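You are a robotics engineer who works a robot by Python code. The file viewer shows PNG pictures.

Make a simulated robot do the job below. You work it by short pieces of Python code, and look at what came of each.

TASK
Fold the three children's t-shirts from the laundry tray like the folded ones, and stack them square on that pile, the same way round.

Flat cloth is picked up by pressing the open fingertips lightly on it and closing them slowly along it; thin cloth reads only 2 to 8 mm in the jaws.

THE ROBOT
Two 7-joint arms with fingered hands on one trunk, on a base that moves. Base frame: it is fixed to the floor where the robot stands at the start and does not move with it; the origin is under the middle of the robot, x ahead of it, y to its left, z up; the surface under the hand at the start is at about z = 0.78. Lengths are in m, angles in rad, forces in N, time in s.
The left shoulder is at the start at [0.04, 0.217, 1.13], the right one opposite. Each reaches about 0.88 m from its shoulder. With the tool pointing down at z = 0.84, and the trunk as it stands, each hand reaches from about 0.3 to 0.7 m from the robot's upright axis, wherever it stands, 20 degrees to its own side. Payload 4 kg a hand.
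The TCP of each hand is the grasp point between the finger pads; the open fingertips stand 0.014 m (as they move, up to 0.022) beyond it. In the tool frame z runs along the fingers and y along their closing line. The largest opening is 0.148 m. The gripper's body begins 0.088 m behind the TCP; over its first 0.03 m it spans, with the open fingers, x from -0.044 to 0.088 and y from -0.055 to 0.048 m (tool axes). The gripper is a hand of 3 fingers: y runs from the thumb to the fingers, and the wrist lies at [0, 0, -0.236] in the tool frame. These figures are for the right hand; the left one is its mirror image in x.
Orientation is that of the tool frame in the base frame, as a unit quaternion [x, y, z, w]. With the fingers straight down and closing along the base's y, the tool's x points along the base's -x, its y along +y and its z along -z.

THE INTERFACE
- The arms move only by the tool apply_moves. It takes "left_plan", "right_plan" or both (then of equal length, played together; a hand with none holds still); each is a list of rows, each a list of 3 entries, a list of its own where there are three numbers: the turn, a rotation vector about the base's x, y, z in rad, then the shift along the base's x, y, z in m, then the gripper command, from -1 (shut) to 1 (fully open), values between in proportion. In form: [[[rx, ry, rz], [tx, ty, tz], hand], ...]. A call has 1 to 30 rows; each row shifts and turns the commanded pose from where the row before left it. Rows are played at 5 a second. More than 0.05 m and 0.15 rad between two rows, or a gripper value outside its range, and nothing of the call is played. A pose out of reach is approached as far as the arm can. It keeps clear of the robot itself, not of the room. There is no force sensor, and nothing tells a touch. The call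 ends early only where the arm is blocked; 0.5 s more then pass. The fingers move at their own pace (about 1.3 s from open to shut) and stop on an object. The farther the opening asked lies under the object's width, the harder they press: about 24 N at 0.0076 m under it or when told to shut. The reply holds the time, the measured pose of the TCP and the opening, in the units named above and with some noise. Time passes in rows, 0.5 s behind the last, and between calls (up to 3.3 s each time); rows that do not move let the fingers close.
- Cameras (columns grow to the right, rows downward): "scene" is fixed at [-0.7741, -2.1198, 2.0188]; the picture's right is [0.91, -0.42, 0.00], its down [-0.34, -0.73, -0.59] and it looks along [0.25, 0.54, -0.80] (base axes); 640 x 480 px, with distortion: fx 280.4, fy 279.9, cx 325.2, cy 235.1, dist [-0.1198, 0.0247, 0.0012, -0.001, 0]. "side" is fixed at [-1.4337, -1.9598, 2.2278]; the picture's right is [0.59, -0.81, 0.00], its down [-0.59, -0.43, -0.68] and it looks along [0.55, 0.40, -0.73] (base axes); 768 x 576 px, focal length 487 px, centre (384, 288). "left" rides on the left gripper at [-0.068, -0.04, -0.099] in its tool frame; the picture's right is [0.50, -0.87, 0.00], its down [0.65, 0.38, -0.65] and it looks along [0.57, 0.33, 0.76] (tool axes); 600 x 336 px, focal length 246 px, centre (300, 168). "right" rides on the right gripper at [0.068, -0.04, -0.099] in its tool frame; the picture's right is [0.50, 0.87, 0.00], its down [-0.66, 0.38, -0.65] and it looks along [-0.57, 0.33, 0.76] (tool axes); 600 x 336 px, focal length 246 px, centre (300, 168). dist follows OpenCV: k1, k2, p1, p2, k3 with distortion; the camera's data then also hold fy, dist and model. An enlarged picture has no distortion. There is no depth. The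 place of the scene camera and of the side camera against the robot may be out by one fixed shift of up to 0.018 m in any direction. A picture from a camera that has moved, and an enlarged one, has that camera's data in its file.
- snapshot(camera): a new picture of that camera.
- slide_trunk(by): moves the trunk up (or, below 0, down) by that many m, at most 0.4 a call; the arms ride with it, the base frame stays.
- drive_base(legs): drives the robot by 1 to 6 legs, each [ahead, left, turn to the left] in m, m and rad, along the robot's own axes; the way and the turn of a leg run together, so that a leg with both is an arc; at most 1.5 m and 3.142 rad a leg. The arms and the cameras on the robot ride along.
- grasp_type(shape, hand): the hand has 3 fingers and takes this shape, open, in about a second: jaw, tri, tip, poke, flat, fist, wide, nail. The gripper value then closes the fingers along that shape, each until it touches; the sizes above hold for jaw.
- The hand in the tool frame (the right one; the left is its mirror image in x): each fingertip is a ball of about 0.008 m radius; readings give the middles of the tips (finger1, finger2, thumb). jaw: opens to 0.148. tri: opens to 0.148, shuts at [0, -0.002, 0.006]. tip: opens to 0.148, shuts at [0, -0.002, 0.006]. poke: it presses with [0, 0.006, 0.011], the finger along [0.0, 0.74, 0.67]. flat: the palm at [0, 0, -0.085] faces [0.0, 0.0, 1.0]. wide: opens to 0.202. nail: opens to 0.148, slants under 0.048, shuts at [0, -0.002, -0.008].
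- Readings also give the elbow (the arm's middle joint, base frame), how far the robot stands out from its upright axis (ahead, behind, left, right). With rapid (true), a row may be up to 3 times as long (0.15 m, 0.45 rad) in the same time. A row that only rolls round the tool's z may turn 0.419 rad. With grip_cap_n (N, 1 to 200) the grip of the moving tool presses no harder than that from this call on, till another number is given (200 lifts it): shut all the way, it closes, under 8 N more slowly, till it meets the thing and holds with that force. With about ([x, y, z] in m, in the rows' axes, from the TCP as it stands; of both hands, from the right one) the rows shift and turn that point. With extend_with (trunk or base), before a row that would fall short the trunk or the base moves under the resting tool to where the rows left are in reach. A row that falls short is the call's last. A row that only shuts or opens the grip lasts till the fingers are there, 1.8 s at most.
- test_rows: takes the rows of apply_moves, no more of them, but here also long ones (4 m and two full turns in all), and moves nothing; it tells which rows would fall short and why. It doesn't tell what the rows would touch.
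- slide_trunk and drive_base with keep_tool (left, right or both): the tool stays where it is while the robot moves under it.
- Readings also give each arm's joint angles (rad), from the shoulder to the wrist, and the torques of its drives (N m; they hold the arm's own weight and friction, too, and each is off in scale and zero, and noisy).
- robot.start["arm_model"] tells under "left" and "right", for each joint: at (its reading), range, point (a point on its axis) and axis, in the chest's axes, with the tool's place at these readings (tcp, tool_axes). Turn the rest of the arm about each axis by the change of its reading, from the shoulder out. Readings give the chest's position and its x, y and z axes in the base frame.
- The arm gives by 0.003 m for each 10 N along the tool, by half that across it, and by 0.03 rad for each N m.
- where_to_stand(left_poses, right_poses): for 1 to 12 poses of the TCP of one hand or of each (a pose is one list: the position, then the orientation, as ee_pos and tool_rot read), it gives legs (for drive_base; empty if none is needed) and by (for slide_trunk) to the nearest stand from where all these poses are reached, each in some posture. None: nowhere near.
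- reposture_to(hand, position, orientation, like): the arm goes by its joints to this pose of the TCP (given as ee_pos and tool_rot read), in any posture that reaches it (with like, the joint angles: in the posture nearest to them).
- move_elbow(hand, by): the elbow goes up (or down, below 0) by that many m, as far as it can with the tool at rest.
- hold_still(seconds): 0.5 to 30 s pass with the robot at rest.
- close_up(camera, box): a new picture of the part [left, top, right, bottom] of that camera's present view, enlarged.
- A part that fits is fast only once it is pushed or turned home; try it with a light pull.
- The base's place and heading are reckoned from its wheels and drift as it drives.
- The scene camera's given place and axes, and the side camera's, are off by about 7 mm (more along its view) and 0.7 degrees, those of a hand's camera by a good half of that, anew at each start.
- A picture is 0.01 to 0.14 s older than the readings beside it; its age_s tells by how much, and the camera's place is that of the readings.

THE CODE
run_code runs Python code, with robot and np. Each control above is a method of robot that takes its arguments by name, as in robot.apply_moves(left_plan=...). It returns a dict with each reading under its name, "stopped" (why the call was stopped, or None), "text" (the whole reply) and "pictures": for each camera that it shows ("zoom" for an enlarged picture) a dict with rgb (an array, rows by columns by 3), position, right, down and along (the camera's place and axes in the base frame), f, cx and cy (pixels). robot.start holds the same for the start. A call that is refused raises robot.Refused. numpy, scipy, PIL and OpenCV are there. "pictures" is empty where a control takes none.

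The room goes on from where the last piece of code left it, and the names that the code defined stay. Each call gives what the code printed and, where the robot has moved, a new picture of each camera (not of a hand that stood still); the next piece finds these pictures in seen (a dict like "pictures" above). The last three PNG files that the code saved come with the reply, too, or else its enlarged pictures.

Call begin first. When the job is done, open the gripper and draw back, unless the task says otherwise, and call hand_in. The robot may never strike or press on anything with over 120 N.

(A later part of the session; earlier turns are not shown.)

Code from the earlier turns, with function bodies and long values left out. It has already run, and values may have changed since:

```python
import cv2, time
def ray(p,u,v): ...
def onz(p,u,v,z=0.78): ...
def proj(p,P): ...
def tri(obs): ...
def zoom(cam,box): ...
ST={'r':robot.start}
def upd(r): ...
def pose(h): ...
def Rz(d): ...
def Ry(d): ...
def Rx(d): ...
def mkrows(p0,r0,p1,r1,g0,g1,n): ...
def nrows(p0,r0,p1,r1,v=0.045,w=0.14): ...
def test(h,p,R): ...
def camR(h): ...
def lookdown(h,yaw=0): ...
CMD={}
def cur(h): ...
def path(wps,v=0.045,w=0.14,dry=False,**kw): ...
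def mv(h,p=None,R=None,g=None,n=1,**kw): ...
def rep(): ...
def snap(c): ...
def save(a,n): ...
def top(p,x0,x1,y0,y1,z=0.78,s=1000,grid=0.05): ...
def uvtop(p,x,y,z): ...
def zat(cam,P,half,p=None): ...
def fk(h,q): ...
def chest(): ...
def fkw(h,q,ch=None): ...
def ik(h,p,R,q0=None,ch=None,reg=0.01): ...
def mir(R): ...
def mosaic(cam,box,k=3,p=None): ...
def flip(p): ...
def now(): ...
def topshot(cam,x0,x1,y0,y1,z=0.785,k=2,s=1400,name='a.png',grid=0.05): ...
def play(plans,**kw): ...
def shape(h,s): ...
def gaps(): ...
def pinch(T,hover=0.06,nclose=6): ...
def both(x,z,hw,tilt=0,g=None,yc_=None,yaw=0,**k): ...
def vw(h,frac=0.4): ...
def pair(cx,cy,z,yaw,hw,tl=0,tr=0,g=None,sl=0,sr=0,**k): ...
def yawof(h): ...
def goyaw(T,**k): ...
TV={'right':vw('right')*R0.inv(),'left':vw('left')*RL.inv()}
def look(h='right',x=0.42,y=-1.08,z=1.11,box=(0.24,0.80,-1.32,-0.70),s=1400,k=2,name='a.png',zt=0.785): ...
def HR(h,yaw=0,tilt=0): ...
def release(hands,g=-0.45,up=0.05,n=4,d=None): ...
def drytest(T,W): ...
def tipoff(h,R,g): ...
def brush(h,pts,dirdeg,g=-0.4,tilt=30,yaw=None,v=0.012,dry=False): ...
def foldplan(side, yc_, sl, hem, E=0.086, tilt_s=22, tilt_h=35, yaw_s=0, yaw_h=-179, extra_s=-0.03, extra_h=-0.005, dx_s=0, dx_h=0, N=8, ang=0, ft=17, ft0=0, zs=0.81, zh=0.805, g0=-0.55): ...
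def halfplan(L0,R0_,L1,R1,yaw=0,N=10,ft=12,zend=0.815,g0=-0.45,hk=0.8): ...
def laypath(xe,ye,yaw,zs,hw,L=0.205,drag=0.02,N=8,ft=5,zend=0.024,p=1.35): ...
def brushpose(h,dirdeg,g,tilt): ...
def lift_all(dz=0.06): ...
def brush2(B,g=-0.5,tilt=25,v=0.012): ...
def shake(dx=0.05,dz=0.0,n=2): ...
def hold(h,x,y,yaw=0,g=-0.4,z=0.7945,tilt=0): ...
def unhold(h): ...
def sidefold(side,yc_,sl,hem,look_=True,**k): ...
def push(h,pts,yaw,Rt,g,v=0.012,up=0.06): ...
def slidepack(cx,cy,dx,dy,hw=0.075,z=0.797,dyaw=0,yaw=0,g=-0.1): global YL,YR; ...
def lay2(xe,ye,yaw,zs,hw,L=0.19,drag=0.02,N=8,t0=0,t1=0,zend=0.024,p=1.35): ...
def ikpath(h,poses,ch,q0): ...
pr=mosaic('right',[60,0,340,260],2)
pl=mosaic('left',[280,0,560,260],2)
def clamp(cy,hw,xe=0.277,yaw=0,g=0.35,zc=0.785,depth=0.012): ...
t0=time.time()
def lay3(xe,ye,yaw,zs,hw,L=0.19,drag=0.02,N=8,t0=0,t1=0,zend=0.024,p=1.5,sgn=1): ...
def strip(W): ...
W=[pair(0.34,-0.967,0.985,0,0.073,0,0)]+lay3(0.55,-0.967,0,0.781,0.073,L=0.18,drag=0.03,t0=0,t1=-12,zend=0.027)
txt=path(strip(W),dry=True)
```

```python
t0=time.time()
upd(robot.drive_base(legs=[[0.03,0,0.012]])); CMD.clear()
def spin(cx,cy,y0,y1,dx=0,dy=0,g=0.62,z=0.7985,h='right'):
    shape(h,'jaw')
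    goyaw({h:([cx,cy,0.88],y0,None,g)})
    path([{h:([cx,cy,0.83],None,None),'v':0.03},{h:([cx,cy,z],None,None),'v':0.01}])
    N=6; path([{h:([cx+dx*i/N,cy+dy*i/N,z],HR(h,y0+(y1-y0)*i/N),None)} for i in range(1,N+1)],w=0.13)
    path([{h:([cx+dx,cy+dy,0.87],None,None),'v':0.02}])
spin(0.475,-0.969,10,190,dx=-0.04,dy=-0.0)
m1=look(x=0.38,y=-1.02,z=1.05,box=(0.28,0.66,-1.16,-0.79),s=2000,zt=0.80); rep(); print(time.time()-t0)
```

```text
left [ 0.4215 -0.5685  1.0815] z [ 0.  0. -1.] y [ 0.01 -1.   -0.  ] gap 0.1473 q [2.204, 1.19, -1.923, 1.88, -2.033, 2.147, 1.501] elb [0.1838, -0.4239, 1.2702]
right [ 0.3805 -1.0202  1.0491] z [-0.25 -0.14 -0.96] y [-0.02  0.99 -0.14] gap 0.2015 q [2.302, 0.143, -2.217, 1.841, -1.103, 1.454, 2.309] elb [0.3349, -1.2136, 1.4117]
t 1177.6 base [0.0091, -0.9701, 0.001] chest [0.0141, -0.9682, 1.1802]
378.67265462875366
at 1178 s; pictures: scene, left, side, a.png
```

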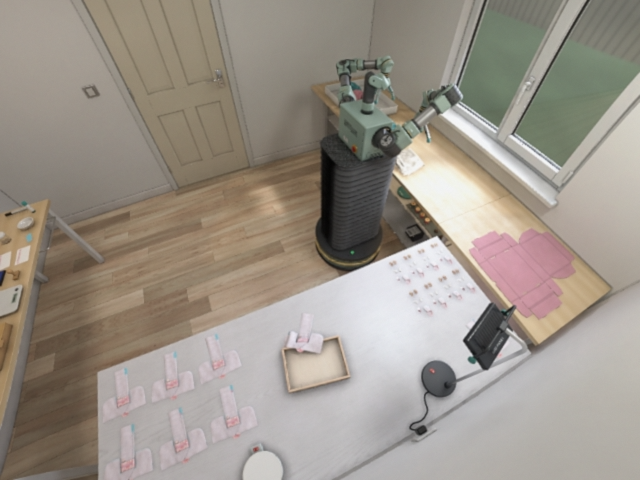

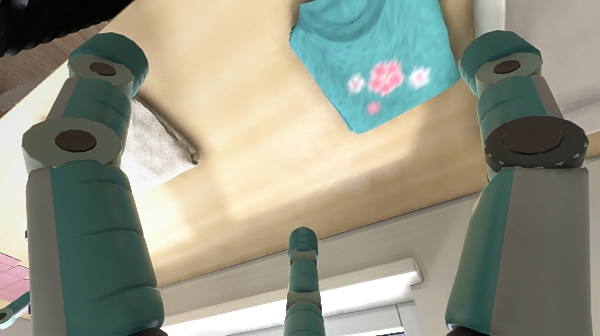

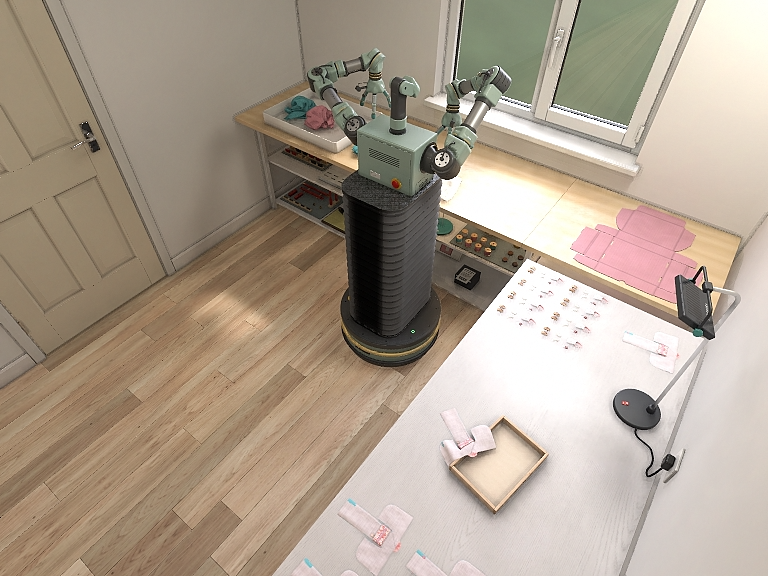

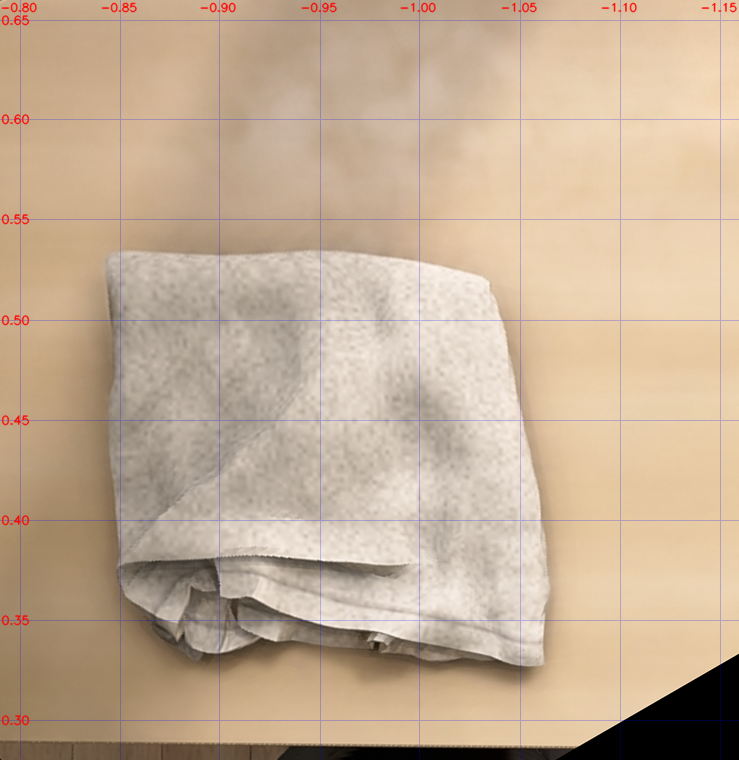

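```python
t0=time.time(); print(now())
upd(robot.move_elbow(hand='right',by=-0.10)); CMD.clear()
shape('right','jaw'); YL=YR=0; yc=-0.965
pinch({'left':([0.385,-0.885,0.804],HR('left',0),-0.5),'right':([0.358,-1.035,0.803],HR('right',0),-0.5)})
path([pair(0.40,-0.96,0.88,-8,0.076,v=0.03),pair(0.50,-0.965,1.05,0,0.078),pair(0.48,-0.965,1.28,0,0.08,12,12)])
shake(0.06,0.0)
print(gaps())
save(zoom('side',[410,70,550,190]),'a.png'); print(time.time()-t0)
```

```text
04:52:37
pinch {'left': ([0.3857, -0.8862, 0.8046], 0.0126), 'right': ([0.3579, -1.0365, 0.8033], 0.0)}
(0.0128, 0.0)
189.3131721019745
at 1194 s; pictures: scene, right, left, side, a.png
```

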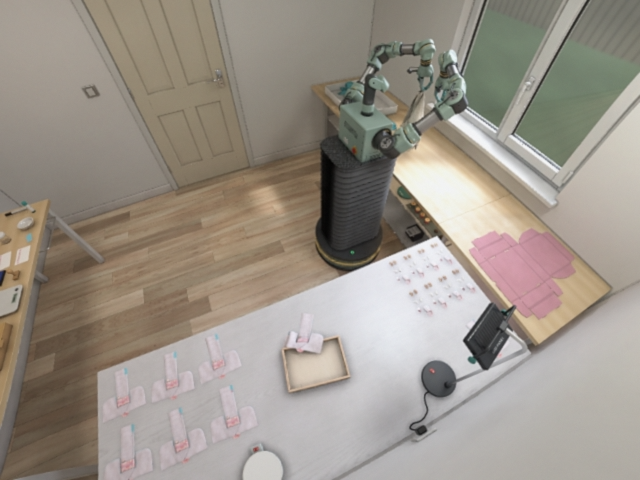

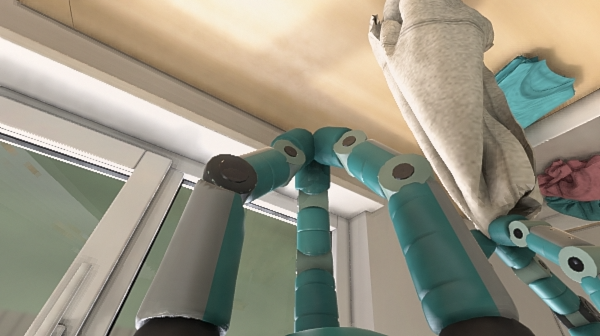

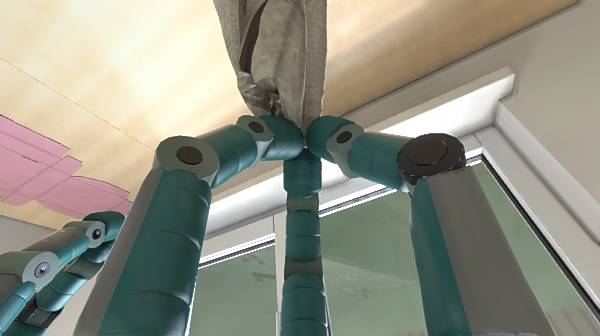

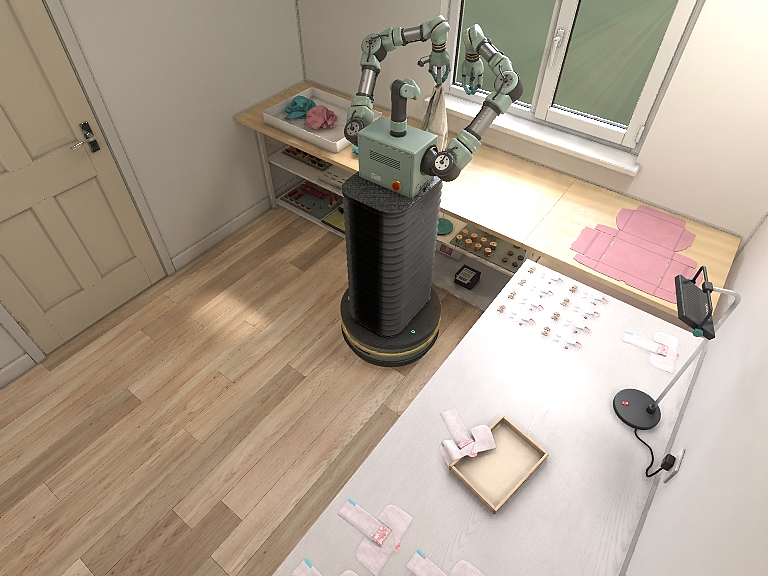

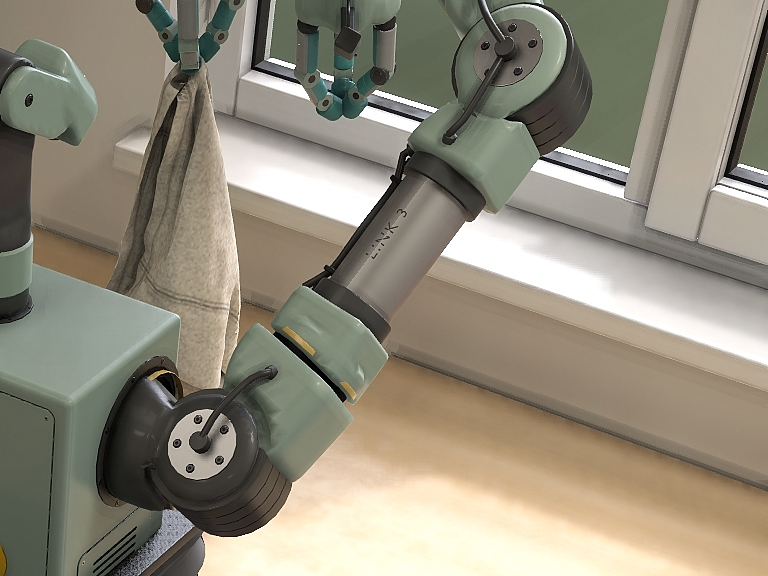

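```python
t0=time.time()
path([{'right':([0.42,-1.40,1.15],HR('right',0),1),'left':([0.45,-1.0,1.31],HR('left',0,15),None)}])
W=[{'left':([0.38,-1.16,1.30],Rx(-15)*HR('left',0,8),None)},{'left':([0.39,-1.14,1.20],Rx(-12)*HR('left',0,5),None),'n':3},{'left':([0.46,-1.04,1.04],HR('left',0,0),None)},{'left':([0.57,-0.89,0.88],HR('left',0,0),None)},{'left':([0.64,-0.80,0.805],HR('left',0,4),None)}]
txt=path(W,dry=True); print(txt.split('left fingertips')[0])
if 'short' not in txt:
    path(W,v=0.04); release(['left'],g=-0.5)
    save(snap('left'),'b.png')
    m1=look(x=0.40,y=-1.06,box=(0.24,0.80,-1.30,-0.68))
print(time.time()-t0)
```

```text
every row is in reach

219.57159519195557
at 1216 s; pictures: scene, right, left, side, b.png, a.png
```

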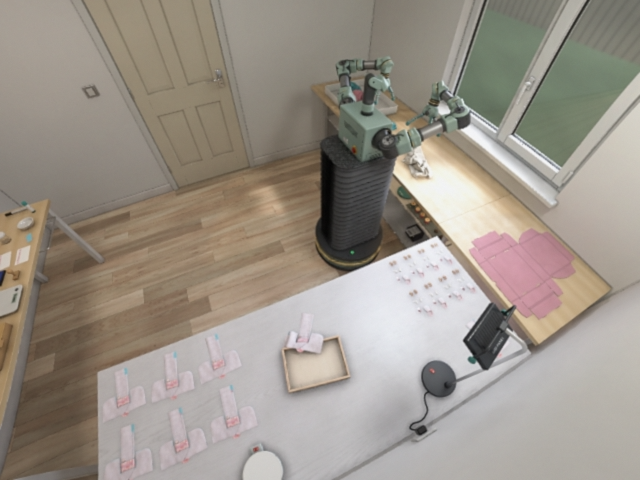

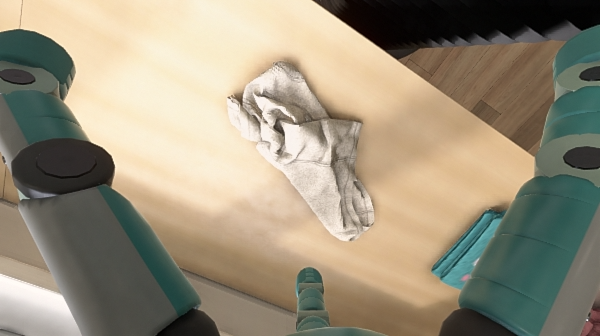

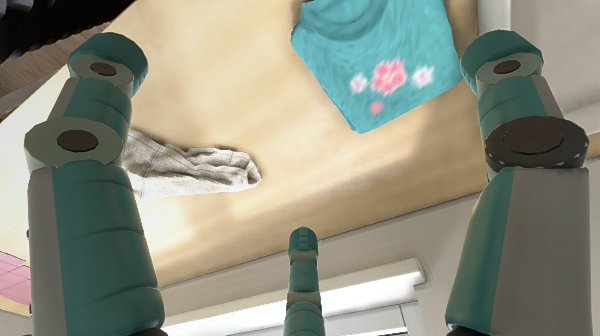

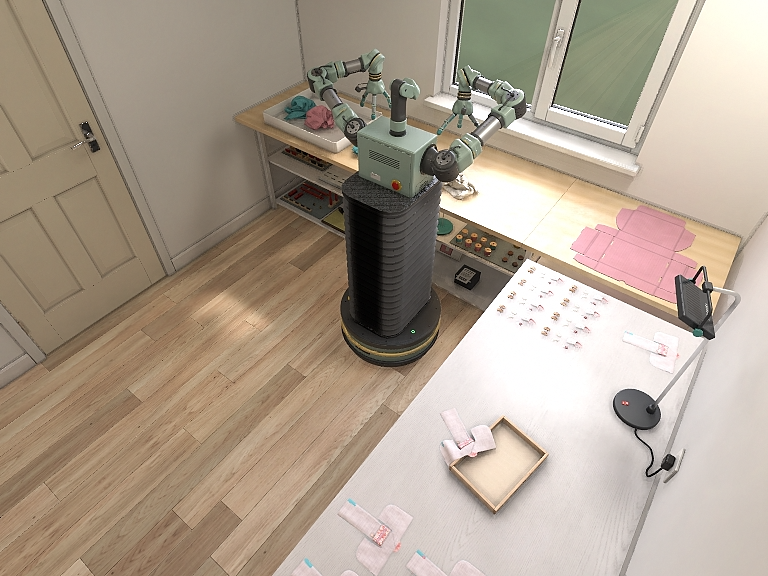

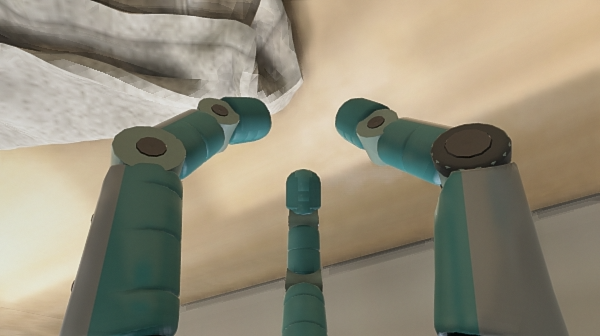

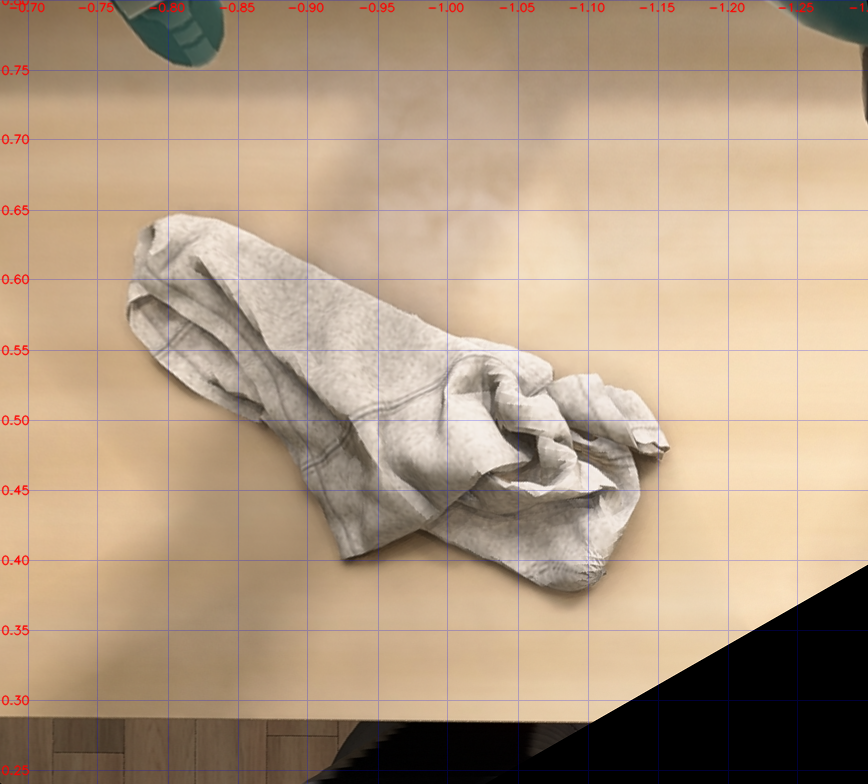

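```python
m=topshot('right',0.30,0.75,-1.25,-0.70,z=0.785,k=2,s=1800)
print(now())
```

```text
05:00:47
at 1216 s; pictures: a.png
```

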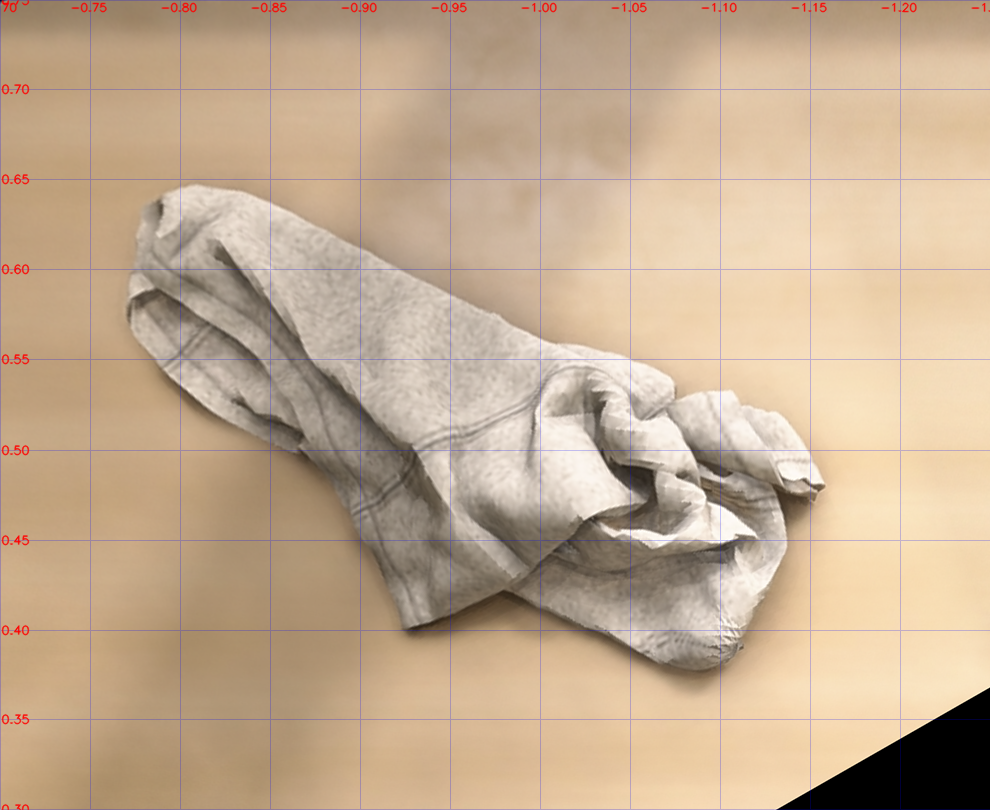

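```python
p=snap('right')
save(zat('right',[0.56,-0.81,0.79],0.06,p),'a.png')
save(zat('right',[0.46,-0.91,0.79],0.06,p),'b.png')
p=snap('left'); save(zat('left',[0.51,-0.86,0.79],0.10,p),'c.png')
```

```text
at 1216 s; pictures: a.png, b.png, c.png
```

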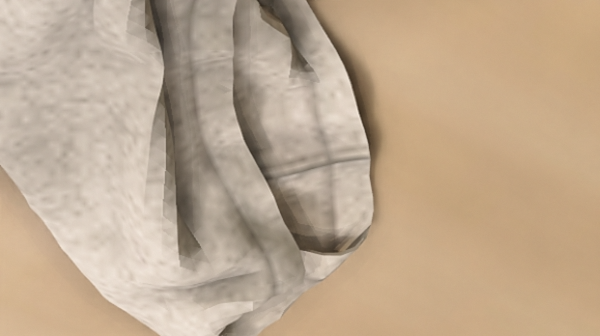

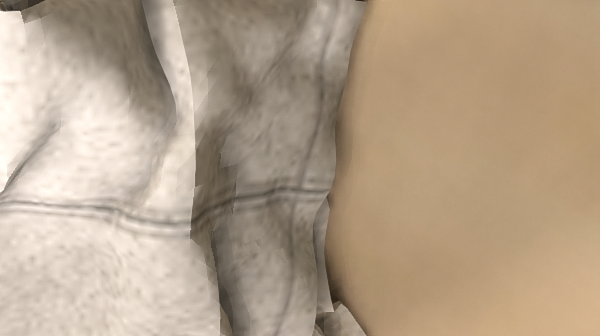

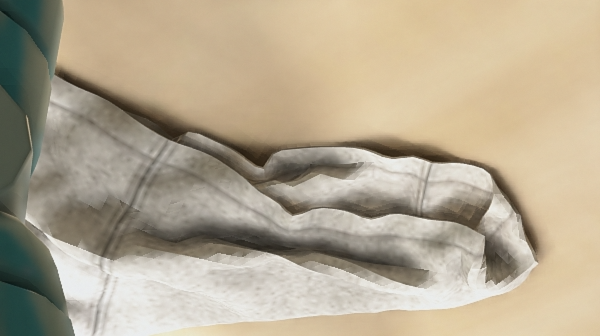

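```python
shape('right','jaw')
goyaw({'left':([0.55,-0.78,0.90],0,None,-0.65),'right':([0.44,-1.05,0.98],0,None,-0.65)})
pinch({'left':([0.550,-0.799,0.7955],HR('left',0),-0.68)})
path([{'left':([0.548,-0.792,0.805],Rx(-15)*HR('left',0),None),'n':3}])
pinch({'right':([0.467,-0.906,0.7965],HR('right',0),-0.68)})
path([{'left':([0.53,-0.76,0.90],HR('left',0),None),'right':([0.47,-0.97,0.90],HR('right',0),None),'v':0.03}])
print(gaps())
save(zoom('scene',[390,120,510,210]),'c.png')
save(np.vstack([snap('left')['rgb'],snap('right')['rgb']]),'b.png'); print(now())
```

```text
pinch {'left': ([0.5501, -0.7986, 0.794], 0.0118)}
pinch {'right': ([0.467, -0.9058, 0.7992], 0.0097)}
(0.0109, 0.0)
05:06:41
at 1236 s; pictures: scene, right, left, side, c.png, b.png
```

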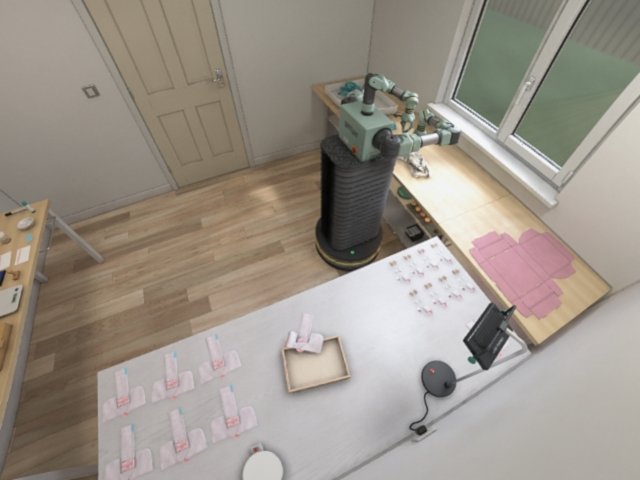

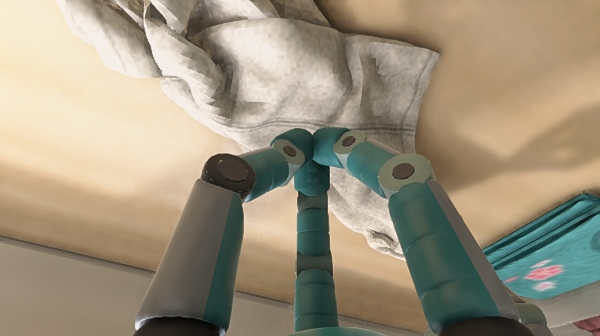

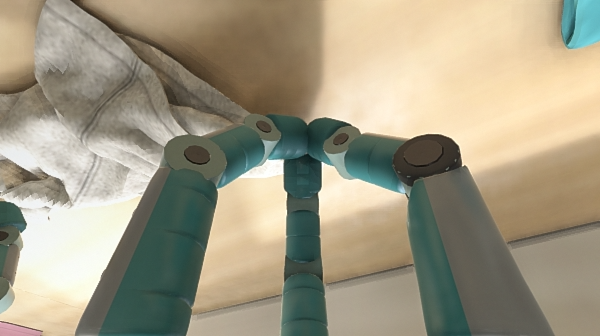

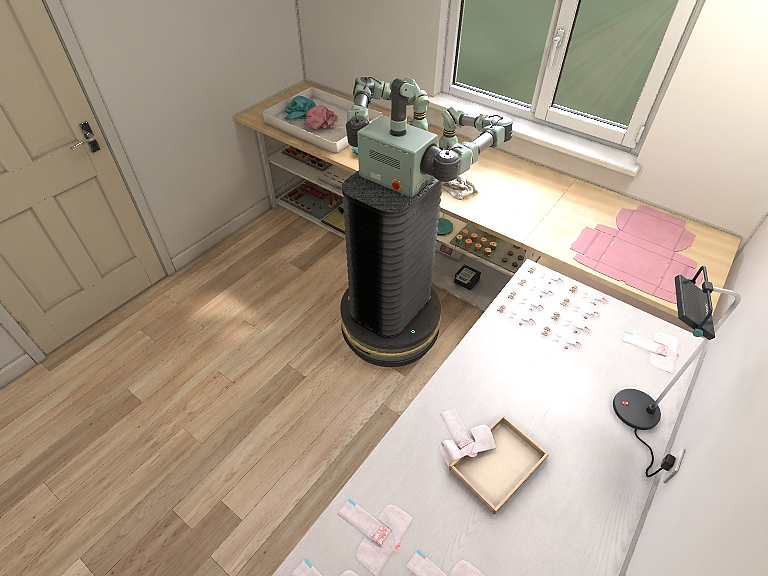

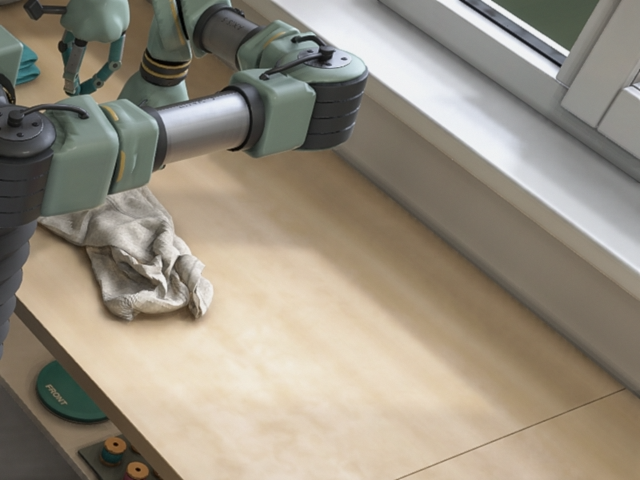

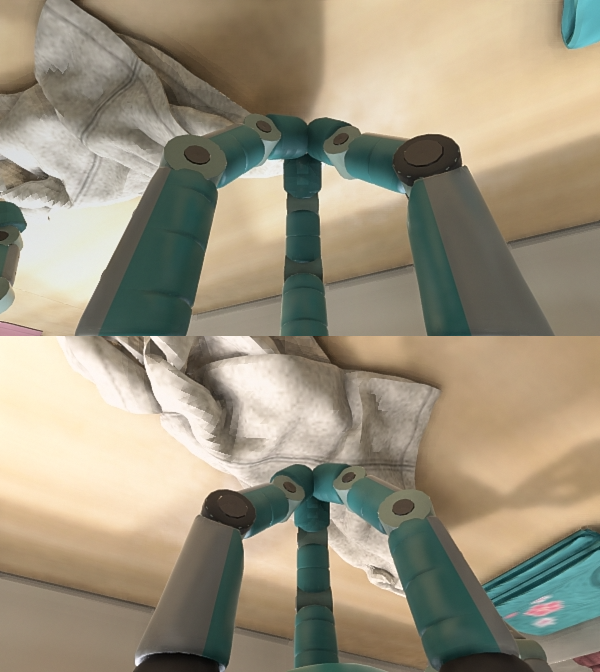

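```python
goyaw({'right':([0.42,-1.08,1.06],0,TV['right'],1)}); shape('right','wide')
p=snap('right'); save(p['rgb'],'b.png'); 
m=topshot('right',0.30,0.75,-1.25,-0.70,z=0.785,k=2,s=1600)
print(gaps(),ST['r']['left_ee_pos'])
```

```text
(0.0085, 0.202) [0.5312, -0.7608, 0.8995]
at 1248 s; pictures: scene, right, side, b.png, a.png
```

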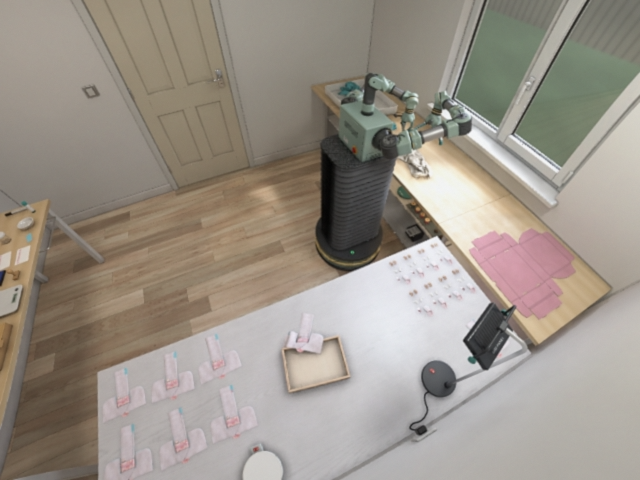

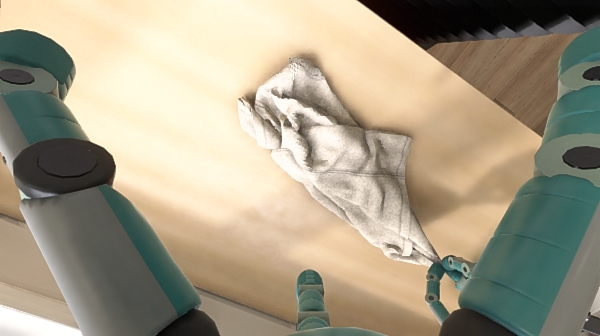

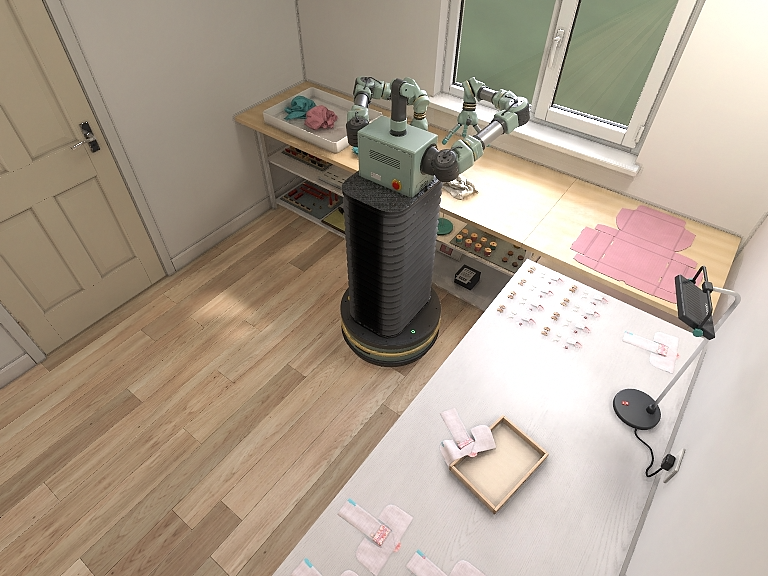

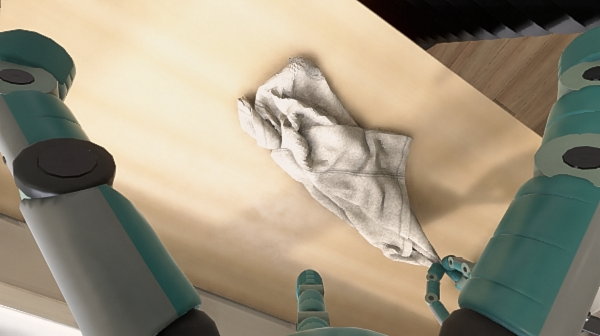

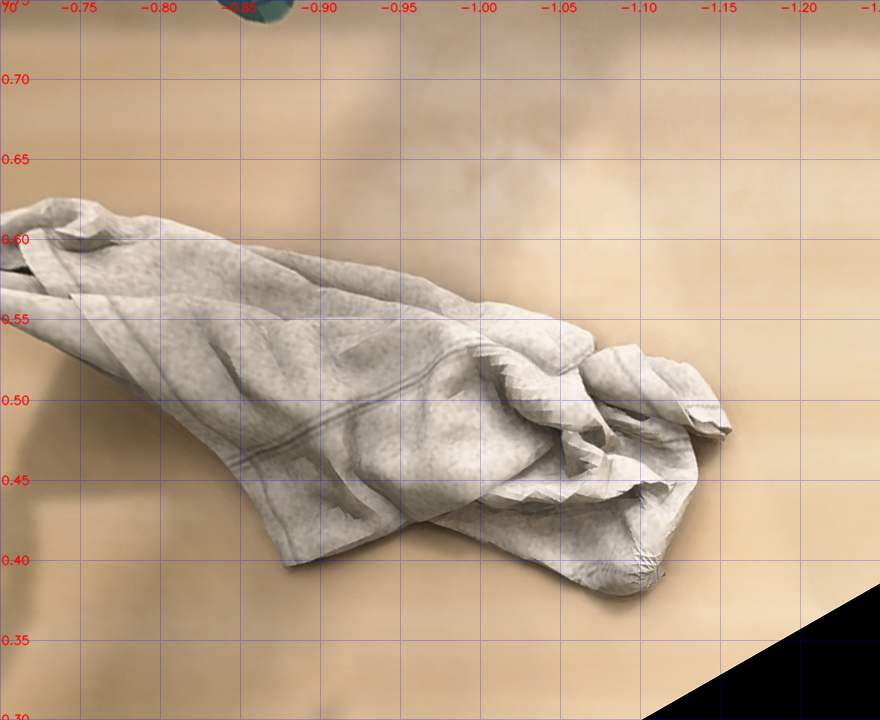

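```python
path([{'left':([0.56,-0.735,0.83],None,None),'v':0.03}])
pr=snap('right'); zr=zat('right',[0.47,-0.84,0.79],0.08,pr); pl=snap('left'); zl=zat('left',[0.47,-0.84,0.79],0.08,pl)
save(np.vstack([zr['rgb'],zl['rgb']]),'b.png')
m=topshot('right',0.35,0.70,-1.05,-0.65,z=0.785,k=3,s=2200)
print(gaps())
```

```text
(0.008, 0.202)
at 1262 s; pictures: scene, left, side, b.png, a.png
```

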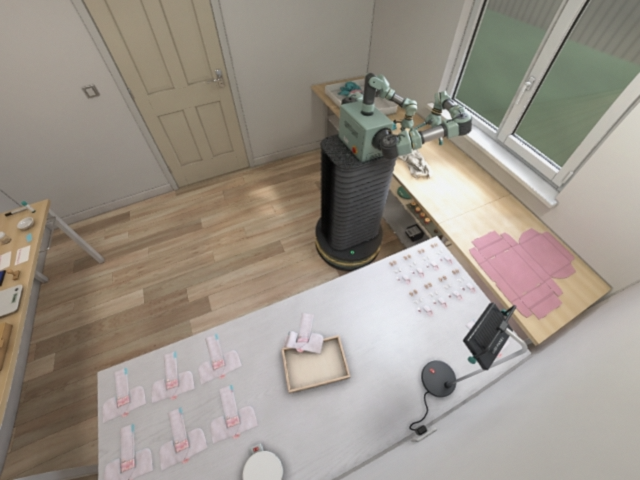

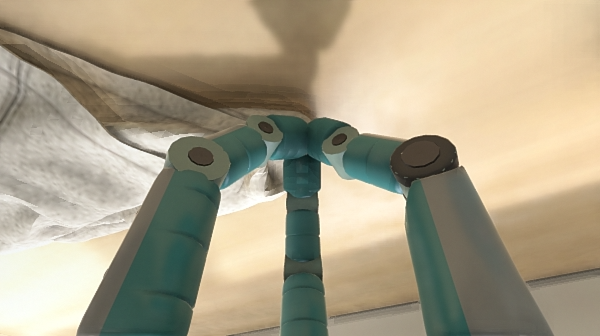

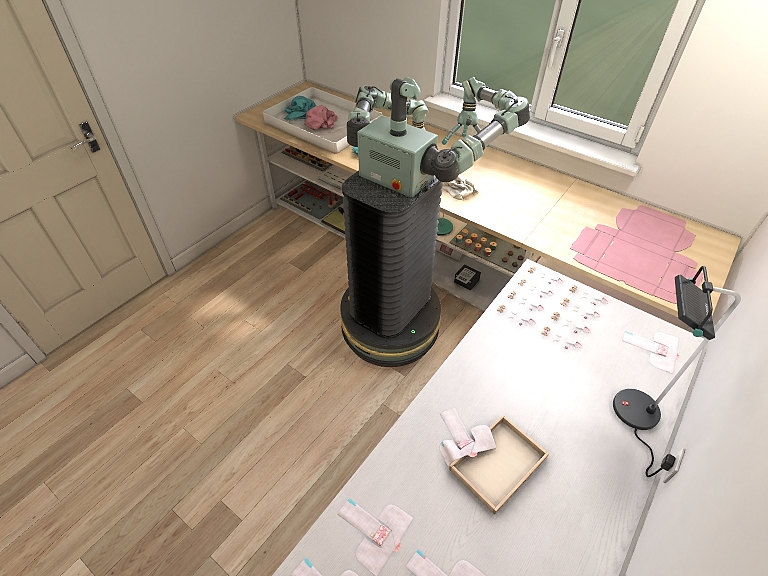

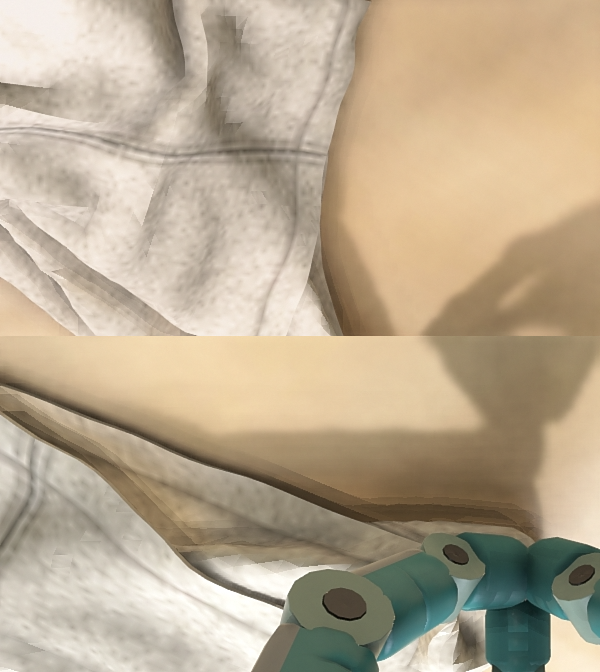

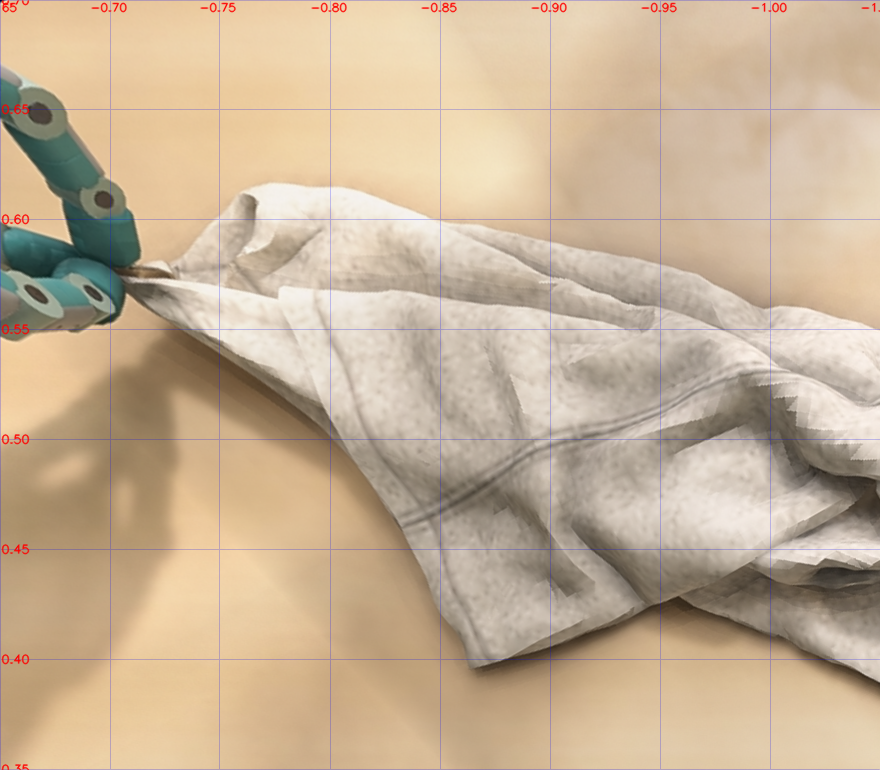

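```python
shape('right','jaw')
path([{'left':([0.585,-0.715,0.815],None,None),'v':0.02}])
goyaw({'right':([0.47,-0.90,0.90],0,None,-0.7)})
pr=snap('right'); save(top(pr,0.35,0.70,-1.05,-0.65,0.785,2000),'a.png'); print(gaps())
```

```text
(0.0076, 0.0422)
at 1271 s; pictures: scene, right, left, side, a.png
```

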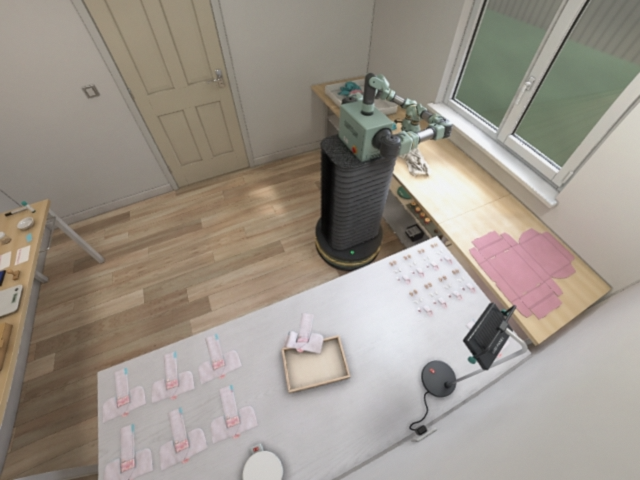

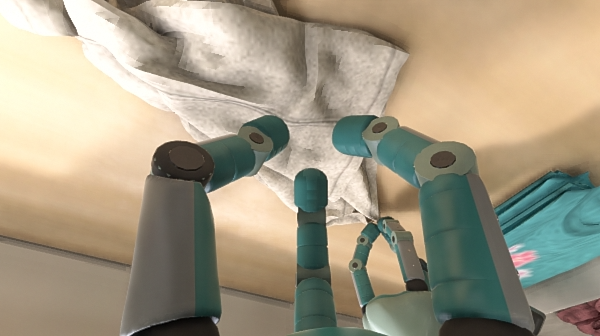

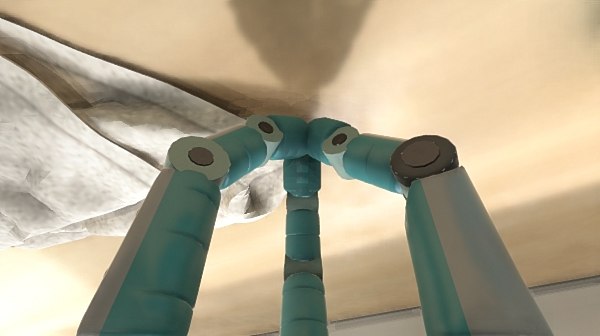

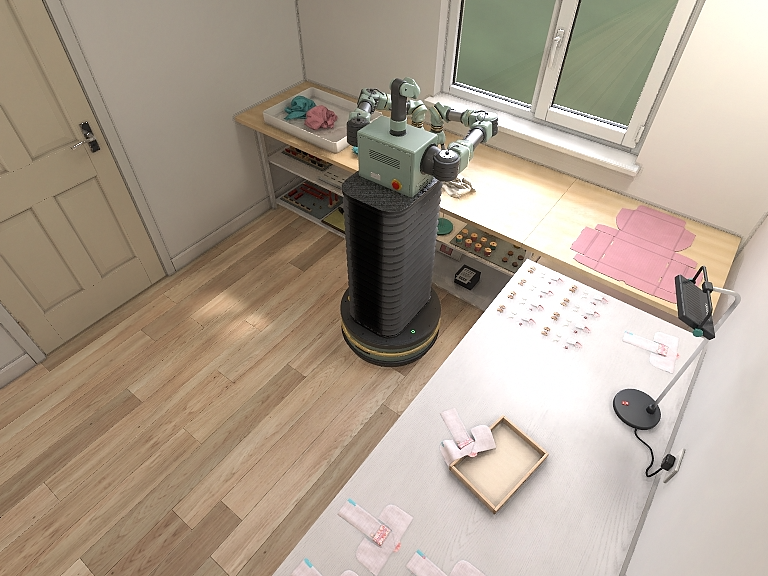

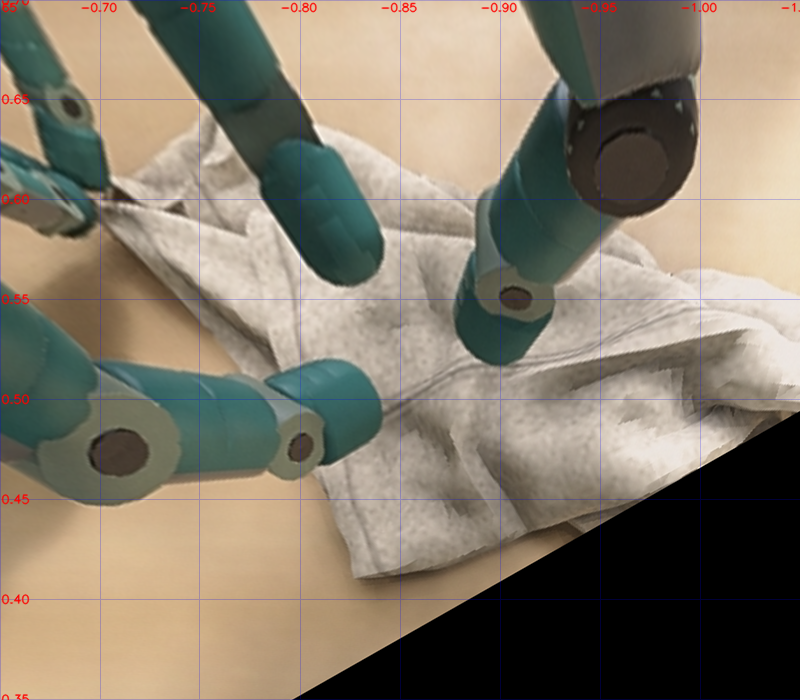

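```python
R_=HR('right',0)
path([{'right':([0.484,-0.827,0.84],R_,-0.75),'v':0.03},{'right':([0.484,-0.827,0.7975],R_,-0.75),'v':0.015},{'right':([0.365,-0.868,0.7975],R_,-0.75),'v':0.015},{'right':([0.365,-0.875,0.86],R_,-0.6),'v':0.02},{'right':([0.40,-1.00,0.98],R_,1)}])
m=topshot('right',0.28,0.68,-1.10,-0.65,z=0.785,k=2,s=2000); print(gaps(),now())
```

```text
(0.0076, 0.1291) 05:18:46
at 1277 s; pictures: scene, right, side, a.png
```

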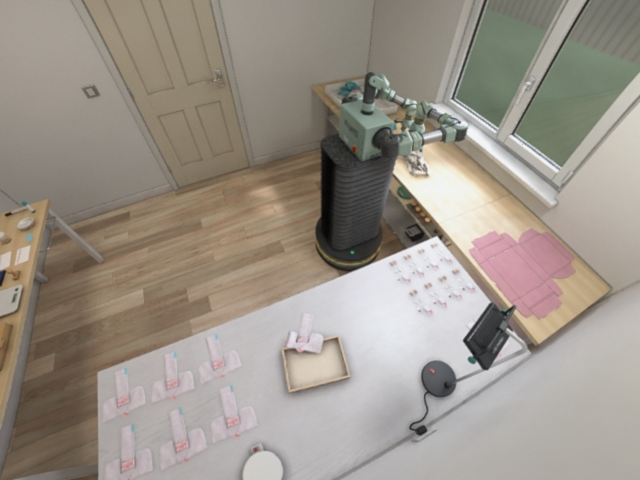

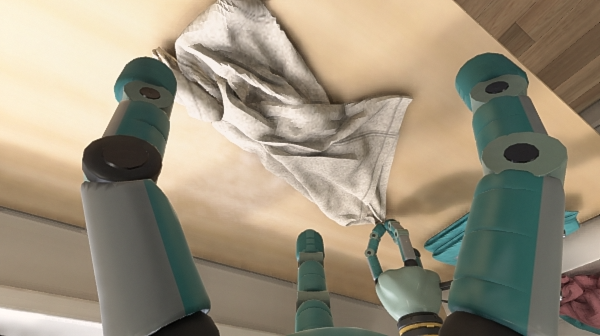

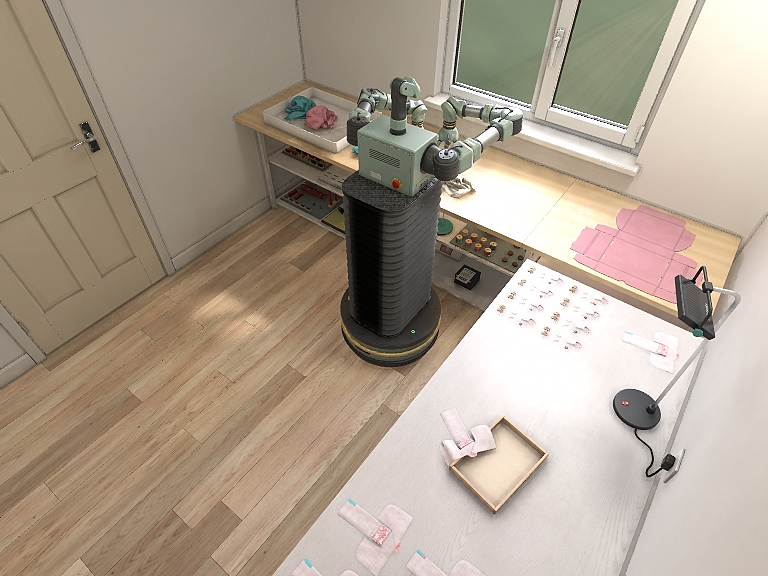

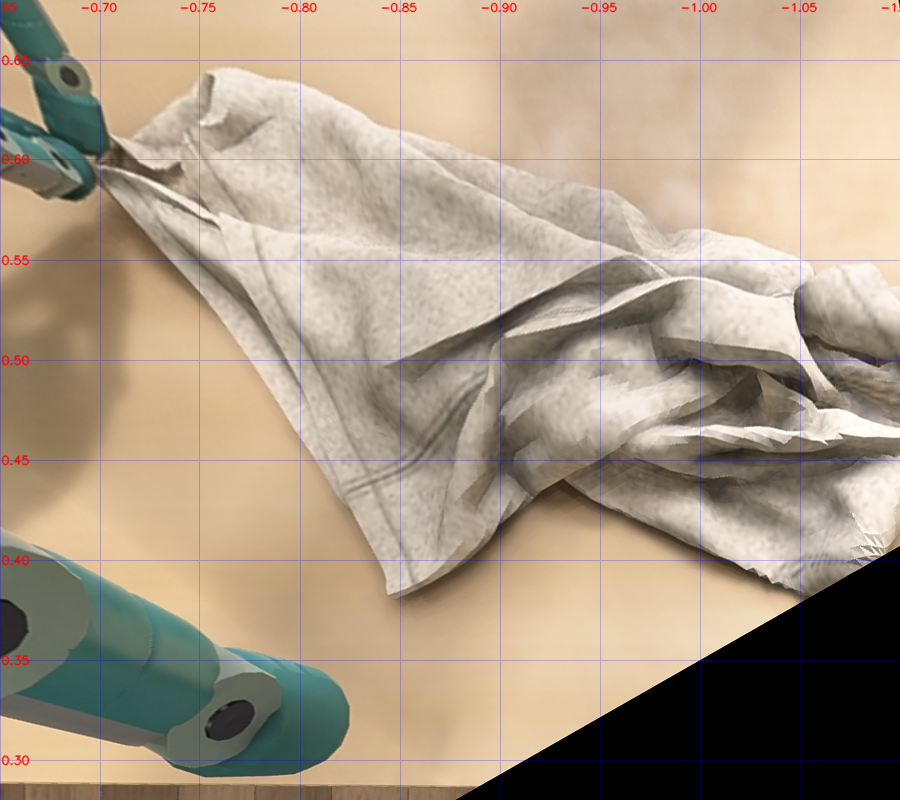

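```python
R_=HR('right',0)
path([{'right':([0.445,-0.842,0.85],R_,-0.75),'n':6},{'right':([0.445,-0.842,0.7955],R_,-0.75),'v':0.015},{'right':([0.345,-0.888,0.7955],R_,-0.75),'v':0.012},{'right':([0.345,-0.892,0.86],R_,-0.6),'v':0.02},{'right':([0.38,-1.00,0.98],R_,1)}])
m=topshot('right',0.28,0.68,-1.10,-0.65,z=0.785,k=2,s=2000); print(gaps(),now())
```

```text
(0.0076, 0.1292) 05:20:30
at 1283 s; pictures: scene, right, side, a.png
```

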